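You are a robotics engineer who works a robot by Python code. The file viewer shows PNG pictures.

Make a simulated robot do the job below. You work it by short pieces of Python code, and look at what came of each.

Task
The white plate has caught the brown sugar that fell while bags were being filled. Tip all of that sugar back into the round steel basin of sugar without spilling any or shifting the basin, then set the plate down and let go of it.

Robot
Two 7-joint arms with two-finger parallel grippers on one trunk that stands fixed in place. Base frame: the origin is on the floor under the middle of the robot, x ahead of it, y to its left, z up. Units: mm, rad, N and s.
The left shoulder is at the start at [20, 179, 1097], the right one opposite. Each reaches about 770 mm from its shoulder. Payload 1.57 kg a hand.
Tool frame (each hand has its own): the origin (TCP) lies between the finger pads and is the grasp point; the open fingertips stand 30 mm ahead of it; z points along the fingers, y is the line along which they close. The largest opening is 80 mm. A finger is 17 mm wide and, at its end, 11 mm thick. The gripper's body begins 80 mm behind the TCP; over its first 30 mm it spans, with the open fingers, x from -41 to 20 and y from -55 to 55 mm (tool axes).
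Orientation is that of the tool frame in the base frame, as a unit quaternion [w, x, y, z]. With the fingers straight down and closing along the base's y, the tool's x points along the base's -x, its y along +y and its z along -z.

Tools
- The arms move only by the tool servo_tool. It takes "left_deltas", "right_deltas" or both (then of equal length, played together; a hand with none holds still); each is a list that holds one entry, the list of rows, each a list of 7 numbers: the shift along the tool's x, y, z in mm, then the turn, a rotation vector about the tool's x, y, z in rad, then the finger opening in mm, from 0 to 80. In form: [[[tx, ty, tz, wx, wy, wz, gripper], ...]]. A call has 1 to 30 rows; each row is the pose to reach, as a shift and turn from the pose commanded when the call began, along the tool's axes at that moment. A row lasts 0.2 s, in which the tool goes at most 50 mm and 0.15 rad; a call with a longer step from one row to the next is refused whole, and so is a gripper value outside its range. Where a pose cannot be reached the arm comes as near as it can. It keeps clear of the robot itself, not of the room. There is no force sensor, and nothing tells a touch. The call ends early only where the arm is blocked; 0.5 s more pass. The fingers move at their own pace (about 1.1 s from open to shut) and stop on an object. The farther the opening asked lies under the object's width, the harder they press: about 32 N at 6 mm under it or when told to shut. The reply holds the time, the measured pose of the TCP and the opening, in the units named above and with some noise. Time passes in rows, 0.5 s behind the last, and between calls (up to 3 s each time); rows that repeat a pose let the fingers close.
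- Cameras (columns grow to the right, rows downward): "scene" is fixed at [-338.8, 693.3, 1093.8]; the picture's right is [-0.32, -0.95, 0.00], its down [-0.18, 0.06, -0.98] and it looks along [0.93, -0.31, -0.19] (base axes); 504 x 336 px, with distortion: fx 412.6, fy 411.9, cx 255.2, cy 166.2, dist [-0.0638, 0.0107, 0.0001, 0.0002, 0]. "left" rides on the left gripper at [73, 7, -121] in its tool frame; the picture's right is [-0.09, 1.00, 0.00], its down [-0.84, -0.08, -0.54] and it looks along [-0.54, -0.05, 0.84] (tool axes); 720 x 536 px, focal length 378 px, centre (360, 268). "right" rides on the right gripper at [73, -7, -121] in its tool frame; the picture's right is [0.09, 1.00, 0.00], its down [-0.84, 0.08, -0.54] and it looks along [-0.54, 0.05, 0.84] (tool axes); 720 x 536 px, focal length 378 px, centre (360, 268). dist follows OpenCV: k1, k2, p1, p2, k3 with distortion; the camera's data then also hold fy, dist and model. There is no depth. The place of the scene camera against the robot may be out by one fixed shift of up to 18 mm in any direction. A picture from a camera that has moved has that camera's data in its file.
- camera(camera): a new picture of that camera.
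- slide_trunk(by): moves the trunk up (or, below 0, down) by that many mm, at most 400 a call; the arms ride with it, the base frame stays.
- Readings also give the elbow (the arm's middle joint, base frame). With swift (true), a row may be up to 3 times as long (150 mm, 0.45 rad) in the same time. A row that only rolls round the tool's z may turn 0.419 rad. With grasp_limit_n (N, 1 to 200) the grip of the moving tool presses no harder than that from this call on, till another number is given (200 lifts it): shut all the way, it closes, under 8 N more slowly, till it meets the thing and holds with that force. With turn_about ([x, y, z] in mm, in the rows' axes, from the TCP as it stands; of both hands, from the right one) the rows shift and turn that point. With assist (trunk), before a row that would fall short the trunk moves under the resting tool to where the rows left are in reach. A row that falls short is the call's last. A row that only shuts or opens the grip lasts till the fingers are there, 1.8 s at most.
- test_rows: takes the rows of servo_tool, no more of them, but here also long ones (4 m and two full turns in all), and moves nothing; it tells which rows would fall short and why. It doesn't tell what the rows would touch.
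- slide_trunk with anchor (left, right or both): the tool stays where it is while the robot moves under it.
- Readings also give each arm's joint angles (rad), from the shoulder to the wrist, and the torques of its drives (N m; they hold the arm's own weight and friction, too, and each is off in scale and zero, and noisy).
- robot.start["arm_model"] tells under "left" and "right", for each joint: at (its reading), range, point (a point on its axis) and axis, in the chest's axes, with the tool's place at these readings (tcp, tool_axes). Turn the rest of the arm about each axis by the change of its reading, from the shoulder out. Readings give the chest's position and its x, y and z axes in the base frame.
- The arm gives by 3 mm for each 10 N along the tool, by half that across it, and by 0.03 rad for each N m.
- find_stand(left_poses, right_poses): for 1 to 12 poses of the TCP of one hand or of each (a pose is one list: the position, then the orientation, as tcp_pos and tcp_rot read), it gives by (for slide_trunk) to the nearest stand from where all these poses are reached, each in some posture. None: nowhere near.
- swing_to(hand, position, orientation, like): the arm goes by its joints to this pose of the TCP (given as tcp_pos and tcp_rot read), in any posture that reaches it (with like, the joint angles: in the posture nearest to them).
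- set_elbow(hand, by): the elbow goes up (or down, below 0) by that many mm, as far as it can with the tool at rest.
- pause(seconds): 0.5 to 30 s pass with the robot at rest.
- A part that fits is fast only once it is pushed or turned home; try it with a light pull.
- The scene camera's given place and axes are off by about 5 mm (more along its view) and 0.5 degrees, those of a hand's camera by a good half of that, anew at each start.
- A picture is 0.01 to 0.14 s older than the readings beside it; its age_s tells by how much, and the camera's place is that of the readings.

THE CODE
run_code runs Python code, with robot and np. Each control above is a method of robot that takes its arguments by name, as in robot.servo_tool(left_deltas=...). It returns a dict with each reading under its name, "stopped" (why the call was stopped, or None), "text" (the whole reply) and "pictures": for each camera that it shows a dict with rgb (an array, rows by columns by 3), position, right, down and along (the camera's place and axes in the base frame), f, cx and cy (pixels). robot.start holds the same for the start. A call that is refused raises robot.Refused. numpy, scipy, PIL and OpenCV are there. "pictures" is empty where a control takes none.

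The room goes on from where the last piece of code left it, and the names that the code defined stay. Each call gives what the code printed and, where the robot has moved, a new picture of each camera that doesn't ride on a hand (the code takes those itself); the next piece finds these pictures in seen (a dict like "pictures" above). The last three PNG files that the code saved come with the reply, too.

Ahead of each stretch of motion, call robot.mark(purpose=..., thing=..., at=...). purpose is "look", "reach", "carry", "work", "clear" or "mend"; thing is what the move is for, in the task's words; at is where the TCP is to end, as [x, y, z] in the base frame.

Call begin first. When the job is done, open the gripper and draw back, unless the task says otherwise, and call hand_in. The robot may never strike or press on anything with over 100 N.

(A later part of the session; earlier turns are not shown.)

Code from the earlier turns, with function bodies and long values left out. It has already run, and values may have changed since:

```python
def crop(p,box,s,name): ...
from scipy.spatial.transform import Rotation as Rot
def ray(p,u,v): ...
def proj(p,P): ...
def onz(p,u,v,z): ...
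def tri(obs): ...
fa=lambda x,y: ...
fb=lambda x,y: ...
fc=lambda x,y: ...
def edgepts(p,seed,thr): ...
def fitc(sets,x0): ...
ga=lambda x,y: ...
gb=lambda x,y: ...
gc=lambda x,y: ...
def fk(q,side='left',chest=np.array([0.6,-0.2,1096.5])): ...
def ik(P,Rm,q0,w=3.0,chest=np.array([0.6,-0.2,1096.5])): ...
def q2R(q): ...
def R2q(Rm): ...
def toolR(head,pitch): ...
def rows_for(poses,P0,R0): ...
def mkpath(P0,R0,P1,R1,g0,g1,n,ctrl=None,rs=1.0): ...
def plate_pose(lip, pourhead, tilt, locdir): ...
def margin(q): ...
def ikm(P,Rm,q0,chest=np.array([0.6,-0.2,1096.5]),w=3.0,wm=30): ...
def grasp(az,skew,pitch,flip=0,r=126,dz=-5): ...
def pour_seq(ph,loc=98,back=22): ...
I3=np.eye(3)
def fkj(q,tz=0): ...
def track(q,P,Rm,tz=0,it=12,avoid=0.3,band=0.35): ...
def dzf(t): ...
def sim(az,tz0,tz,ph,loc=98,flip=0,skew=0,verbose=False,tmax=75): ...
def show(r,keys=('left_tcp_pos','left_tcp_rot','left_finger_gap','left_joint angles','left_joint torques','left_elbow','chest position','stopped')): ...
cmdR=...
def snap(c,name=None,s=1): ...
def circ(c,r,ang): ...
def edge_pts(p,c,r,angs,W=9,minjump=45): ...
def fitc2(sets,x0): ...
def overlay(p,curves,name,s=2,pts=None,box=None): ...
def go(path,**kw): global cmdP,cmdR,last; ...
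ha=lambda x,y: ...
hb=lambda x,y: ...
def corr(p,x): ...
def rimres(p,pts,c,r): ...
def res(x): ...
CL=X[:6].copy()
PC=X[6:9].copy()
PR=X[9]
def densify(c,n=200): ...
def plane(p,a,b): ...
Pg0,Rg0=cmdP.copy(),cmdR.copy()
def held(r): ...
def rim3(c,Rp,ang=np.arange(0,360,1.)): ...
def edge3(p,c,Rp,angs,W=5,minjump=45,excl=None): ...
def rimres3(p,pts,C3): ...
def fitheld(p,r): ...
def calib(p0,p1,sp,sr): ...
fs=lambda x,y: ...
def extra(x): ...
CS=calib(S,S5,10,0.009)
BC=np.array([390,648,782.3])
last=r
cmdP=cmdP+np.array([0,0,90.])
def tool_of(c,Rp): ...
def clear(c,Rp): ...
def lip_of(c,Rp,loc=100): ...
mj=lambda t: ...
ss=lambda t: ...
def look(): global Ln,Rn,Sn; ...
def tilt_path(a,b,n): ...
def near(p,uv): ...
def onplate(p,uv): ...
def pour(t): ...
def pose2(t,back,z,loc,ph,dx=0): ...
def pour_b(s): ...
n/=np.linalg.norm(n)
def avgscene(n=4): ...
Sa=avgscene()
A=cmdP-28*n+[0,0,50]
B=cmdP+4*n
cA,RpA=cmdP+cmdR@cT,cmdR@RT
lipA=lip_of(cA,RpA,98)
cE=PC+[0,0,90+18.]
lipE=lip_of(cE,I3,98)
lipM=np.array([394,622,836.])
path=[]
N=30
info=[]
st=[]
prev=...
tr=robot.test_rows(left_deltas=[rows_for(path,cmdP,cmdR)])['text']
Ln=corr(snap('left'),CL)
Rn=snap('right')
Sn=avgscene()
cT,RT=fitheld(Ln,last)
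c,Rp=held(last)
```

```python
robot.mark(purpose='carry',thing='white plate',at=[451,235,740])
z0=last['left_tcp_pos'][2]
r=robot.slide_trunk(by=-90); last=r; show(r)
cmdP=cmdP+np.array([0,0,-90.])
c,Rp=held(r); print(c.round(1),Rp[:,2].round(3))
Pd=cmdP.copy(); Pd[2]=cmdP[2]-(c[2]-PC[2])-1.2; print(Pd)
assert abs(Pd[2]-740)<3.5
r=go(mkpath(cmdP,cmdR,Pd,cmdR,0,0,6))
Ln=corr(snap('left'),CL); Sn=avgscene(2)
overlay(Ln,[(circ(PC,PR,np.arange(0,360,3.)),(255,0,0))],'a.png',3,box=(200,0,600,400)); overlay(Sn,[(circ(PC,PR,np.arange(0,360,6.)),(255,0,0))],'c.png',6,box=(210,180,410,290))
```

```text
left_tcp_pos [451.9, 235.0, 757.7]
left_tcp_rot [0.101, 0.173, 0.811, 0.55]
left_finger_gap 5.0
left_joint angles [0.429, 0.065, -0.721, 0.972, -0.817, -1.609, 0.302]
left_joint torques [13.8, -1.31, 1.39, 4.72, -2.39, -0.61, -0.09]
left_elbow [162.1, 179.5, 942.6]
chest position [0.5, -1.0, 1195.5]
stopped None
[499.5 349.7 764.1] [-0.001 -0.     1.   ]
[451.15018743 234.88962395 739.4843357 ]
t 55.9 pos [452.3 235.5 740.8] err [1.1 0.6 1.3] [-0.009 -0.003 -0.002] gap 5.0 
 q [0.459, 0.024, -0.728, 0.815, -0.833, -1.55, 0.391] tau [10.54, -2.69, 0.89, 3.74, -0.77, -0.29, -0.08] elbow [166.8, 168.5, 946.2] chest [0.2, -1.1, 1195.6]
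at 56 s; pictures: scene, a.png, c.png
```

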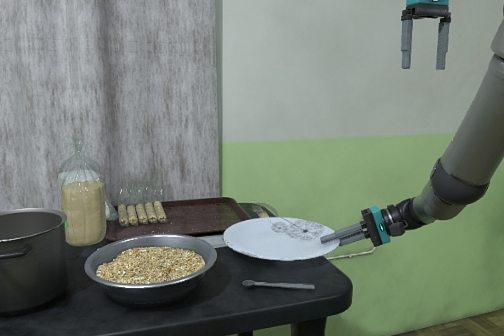

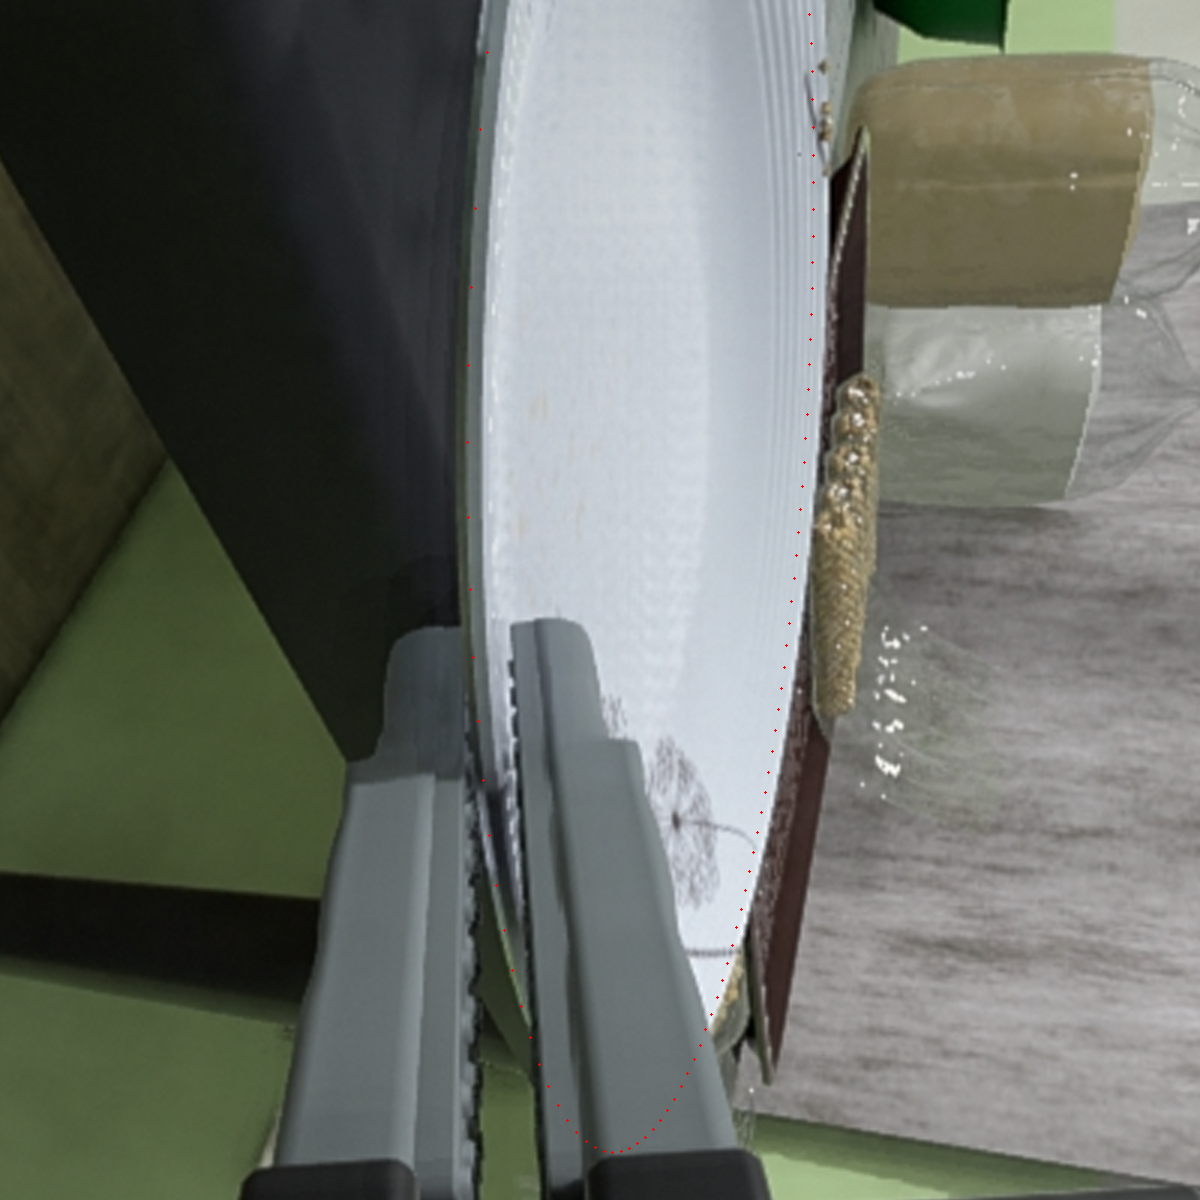

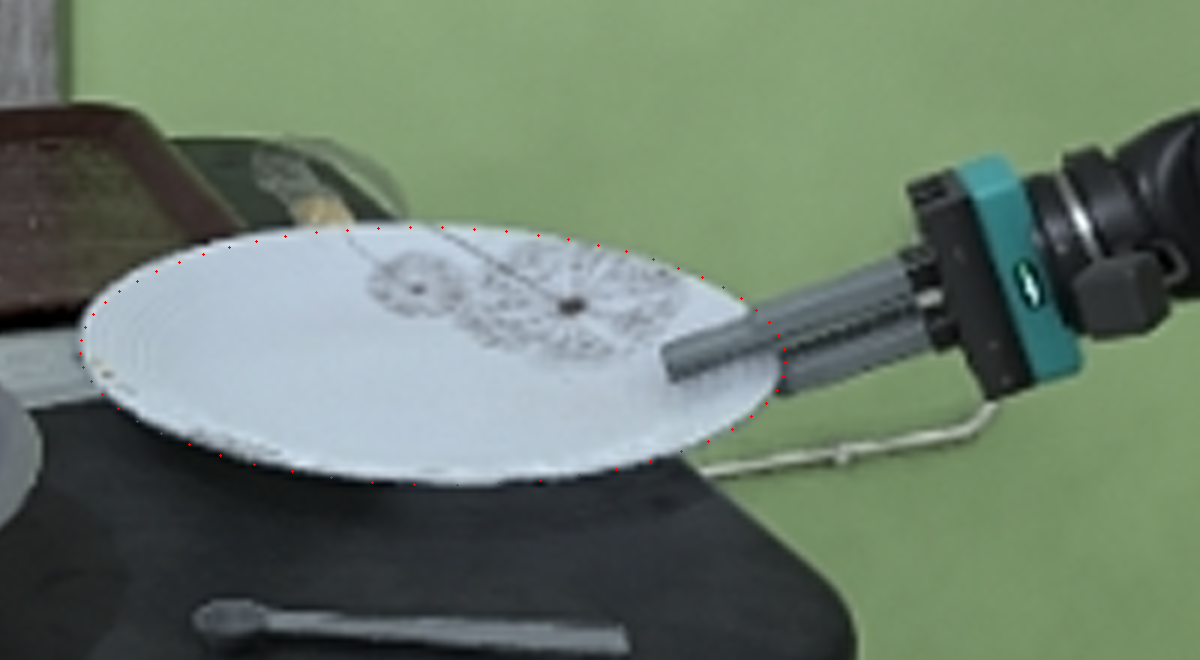

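```python
zt=cmdR[:,2]
Pe=cmdP-95*zt+[0,0,25]
path=[(cmdP,cmdR,g) for g in (8.5,16,27)]
n_=8
for i in range(1,n_+1):
    s=ss(i/n_); path.append((cmdP-95*s*zt+np.array([0,0,25])*np.clip((s-0.55)/0.45,0,1)**2,cmdR,27+(80-27)*min(1,i/n_)))
tr=robot.test_rows(left_deltas=[rows_for(path,cmdP,cmdR)])['text']; print(tr)
assert 'every row' in tr
robot.mark(purpose='clear',thing='white plate',at=Pe.round().tolist())
r=go(path)
Ln=corr(snap('left'),CL); Sn=avgscene(); Rn=snap('right')
overlay(Sn,[(circ(PC,PR,np.arange(0,360,6.)),(255,0,0)),(circ(BC,119.5,np.arange(0,360,6.)),(0,255,255))],'c.png',4,box=(0,140,420,336))
crop(Rn,(420,0,720,290),4,'b.png')
overlay(Ln,[(circ(PC,PR,np.arange(0,360,3.)),(255,0,0))],'a.png',2)
```

```text
every row is in reach
t 59.2 pos [416.1 154.  799.6] err [-1.5  0.6 -0.3] [-0.003 -0.001  0.004] gap 80.0 
 q [0.365, -0.04, -0.789, 1.175, -0.911, -1.85, 0.202] tau [9.96, -4.07, 1.19, 4.29, -0.83, -0.14, -0.08] elbow [141.7, 149.7, 932.0] chest [0.2, -1.2, 1195.5]
at 59 s; pictures: scene, c.png, b.png, a.png
```

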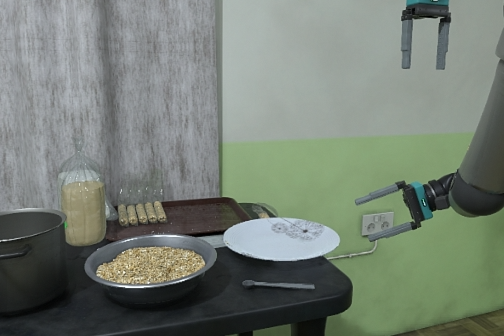

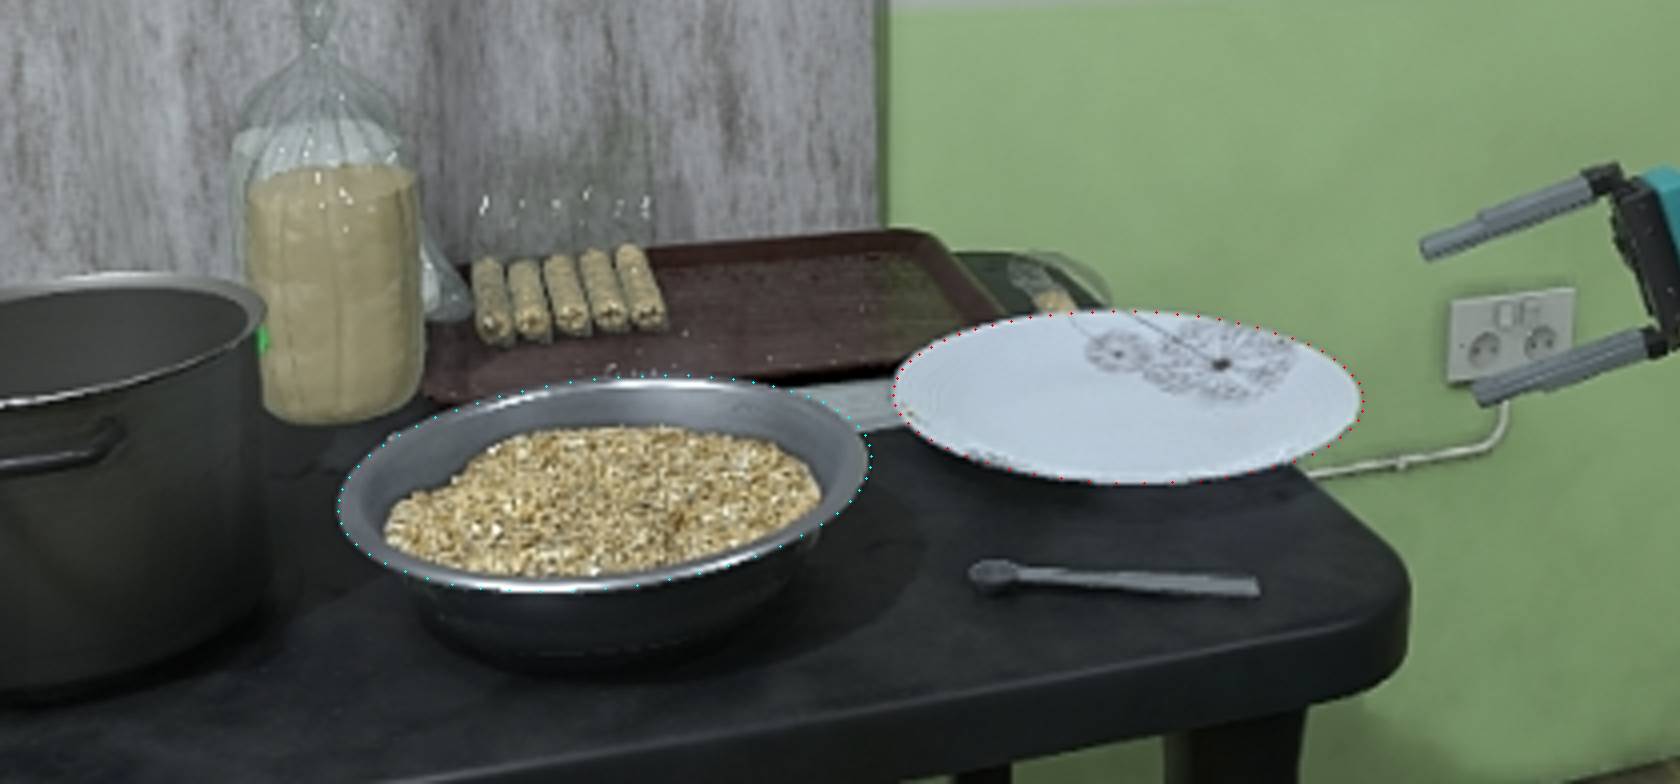

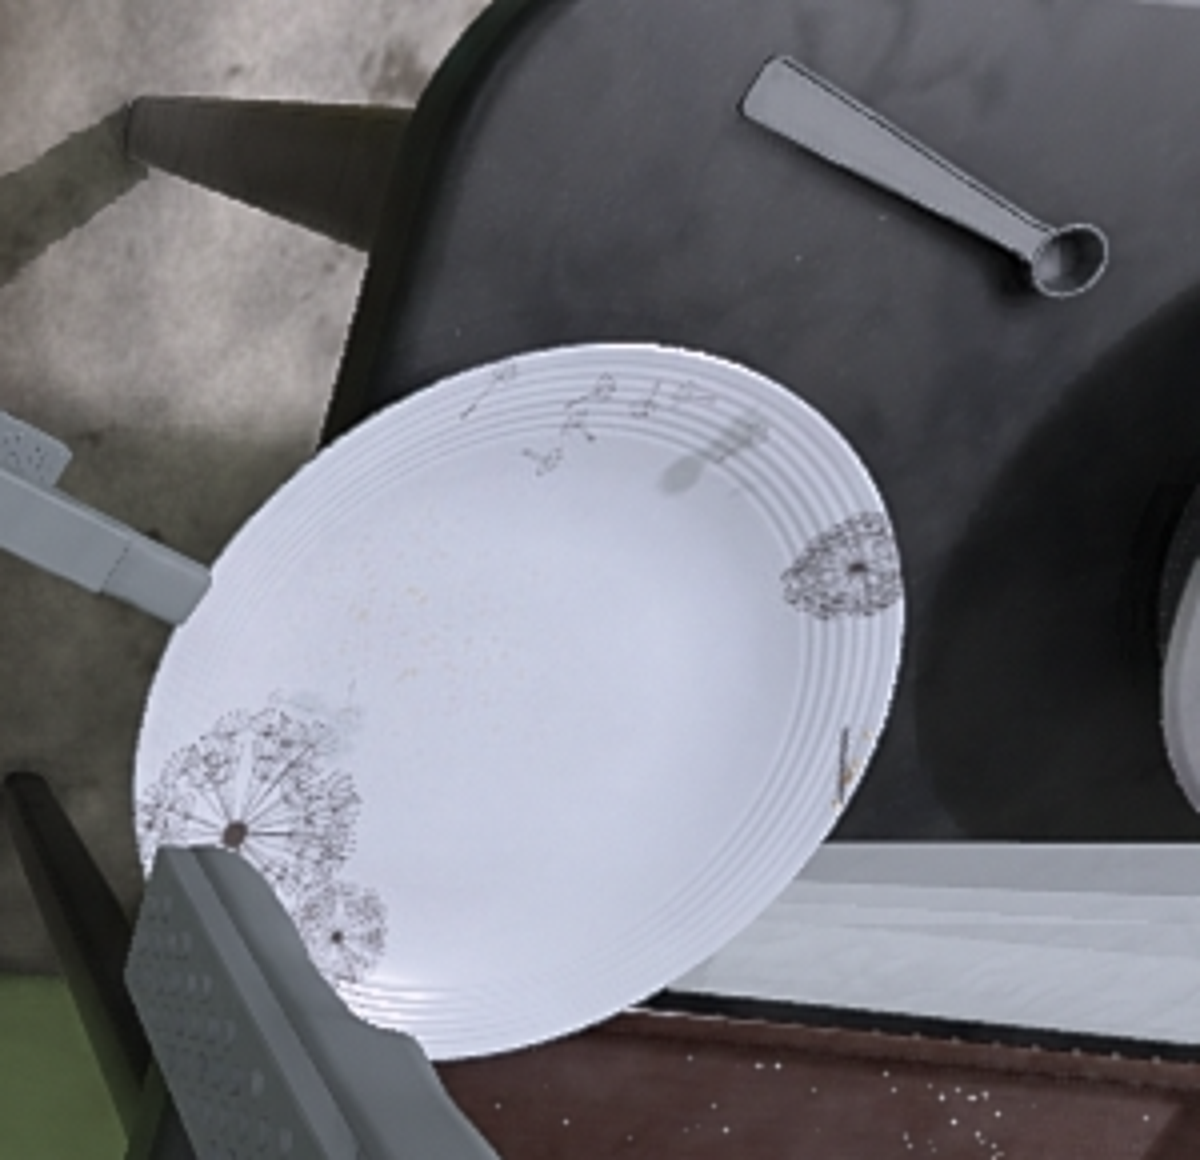

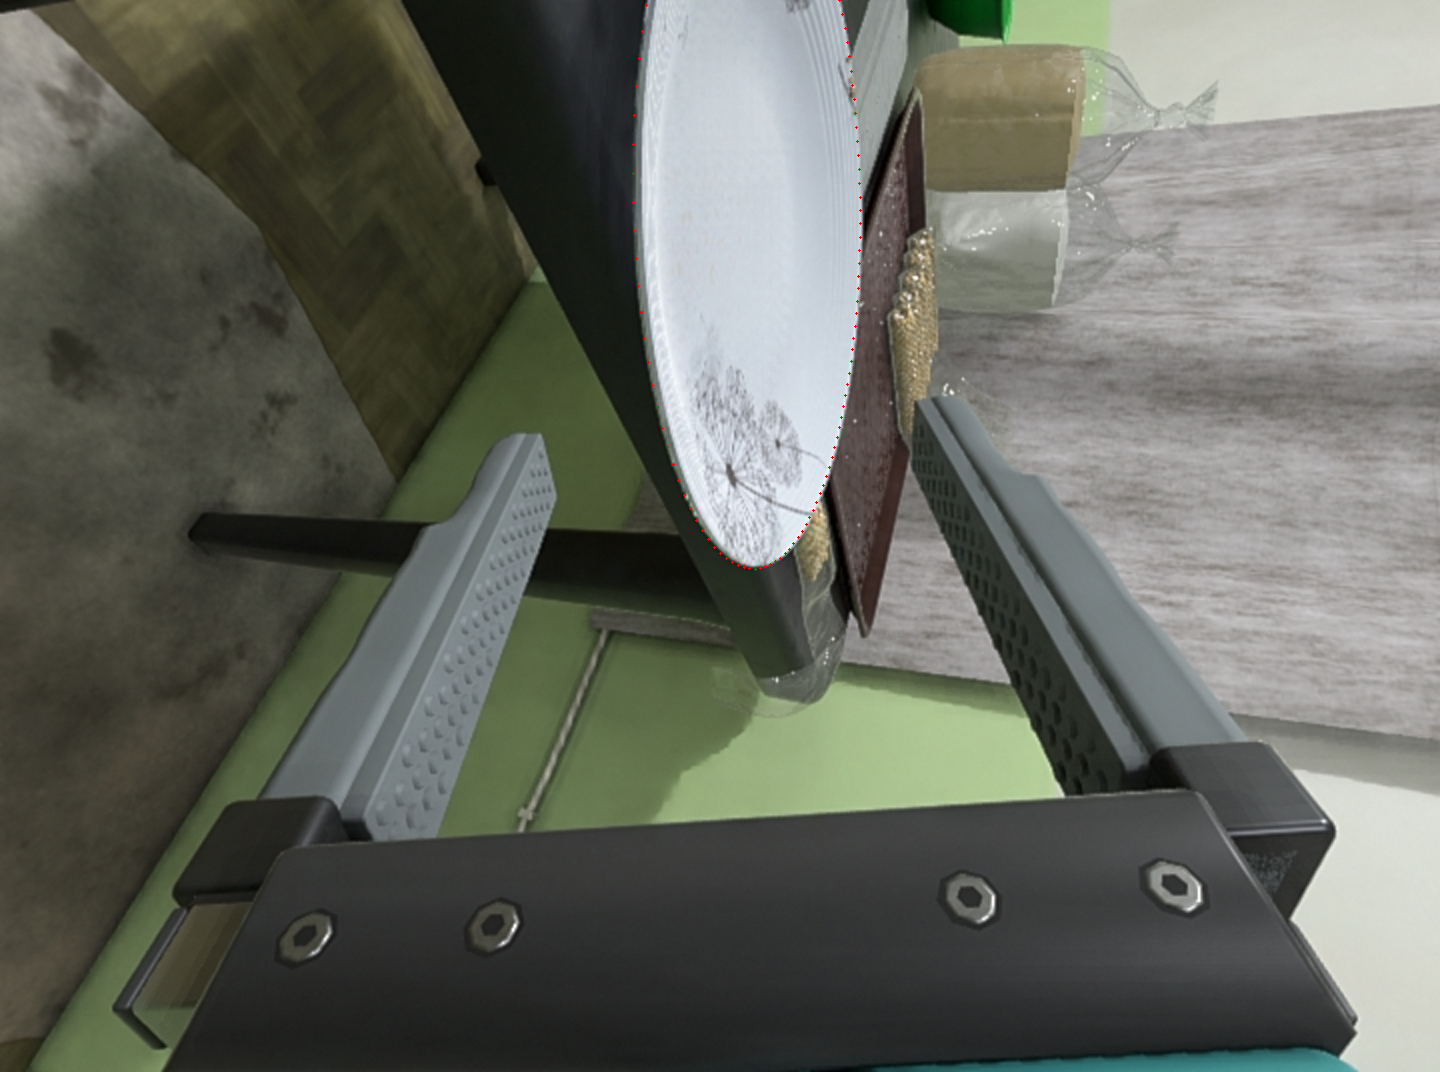

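Request:
hand_in()

```text
Handed in.
```

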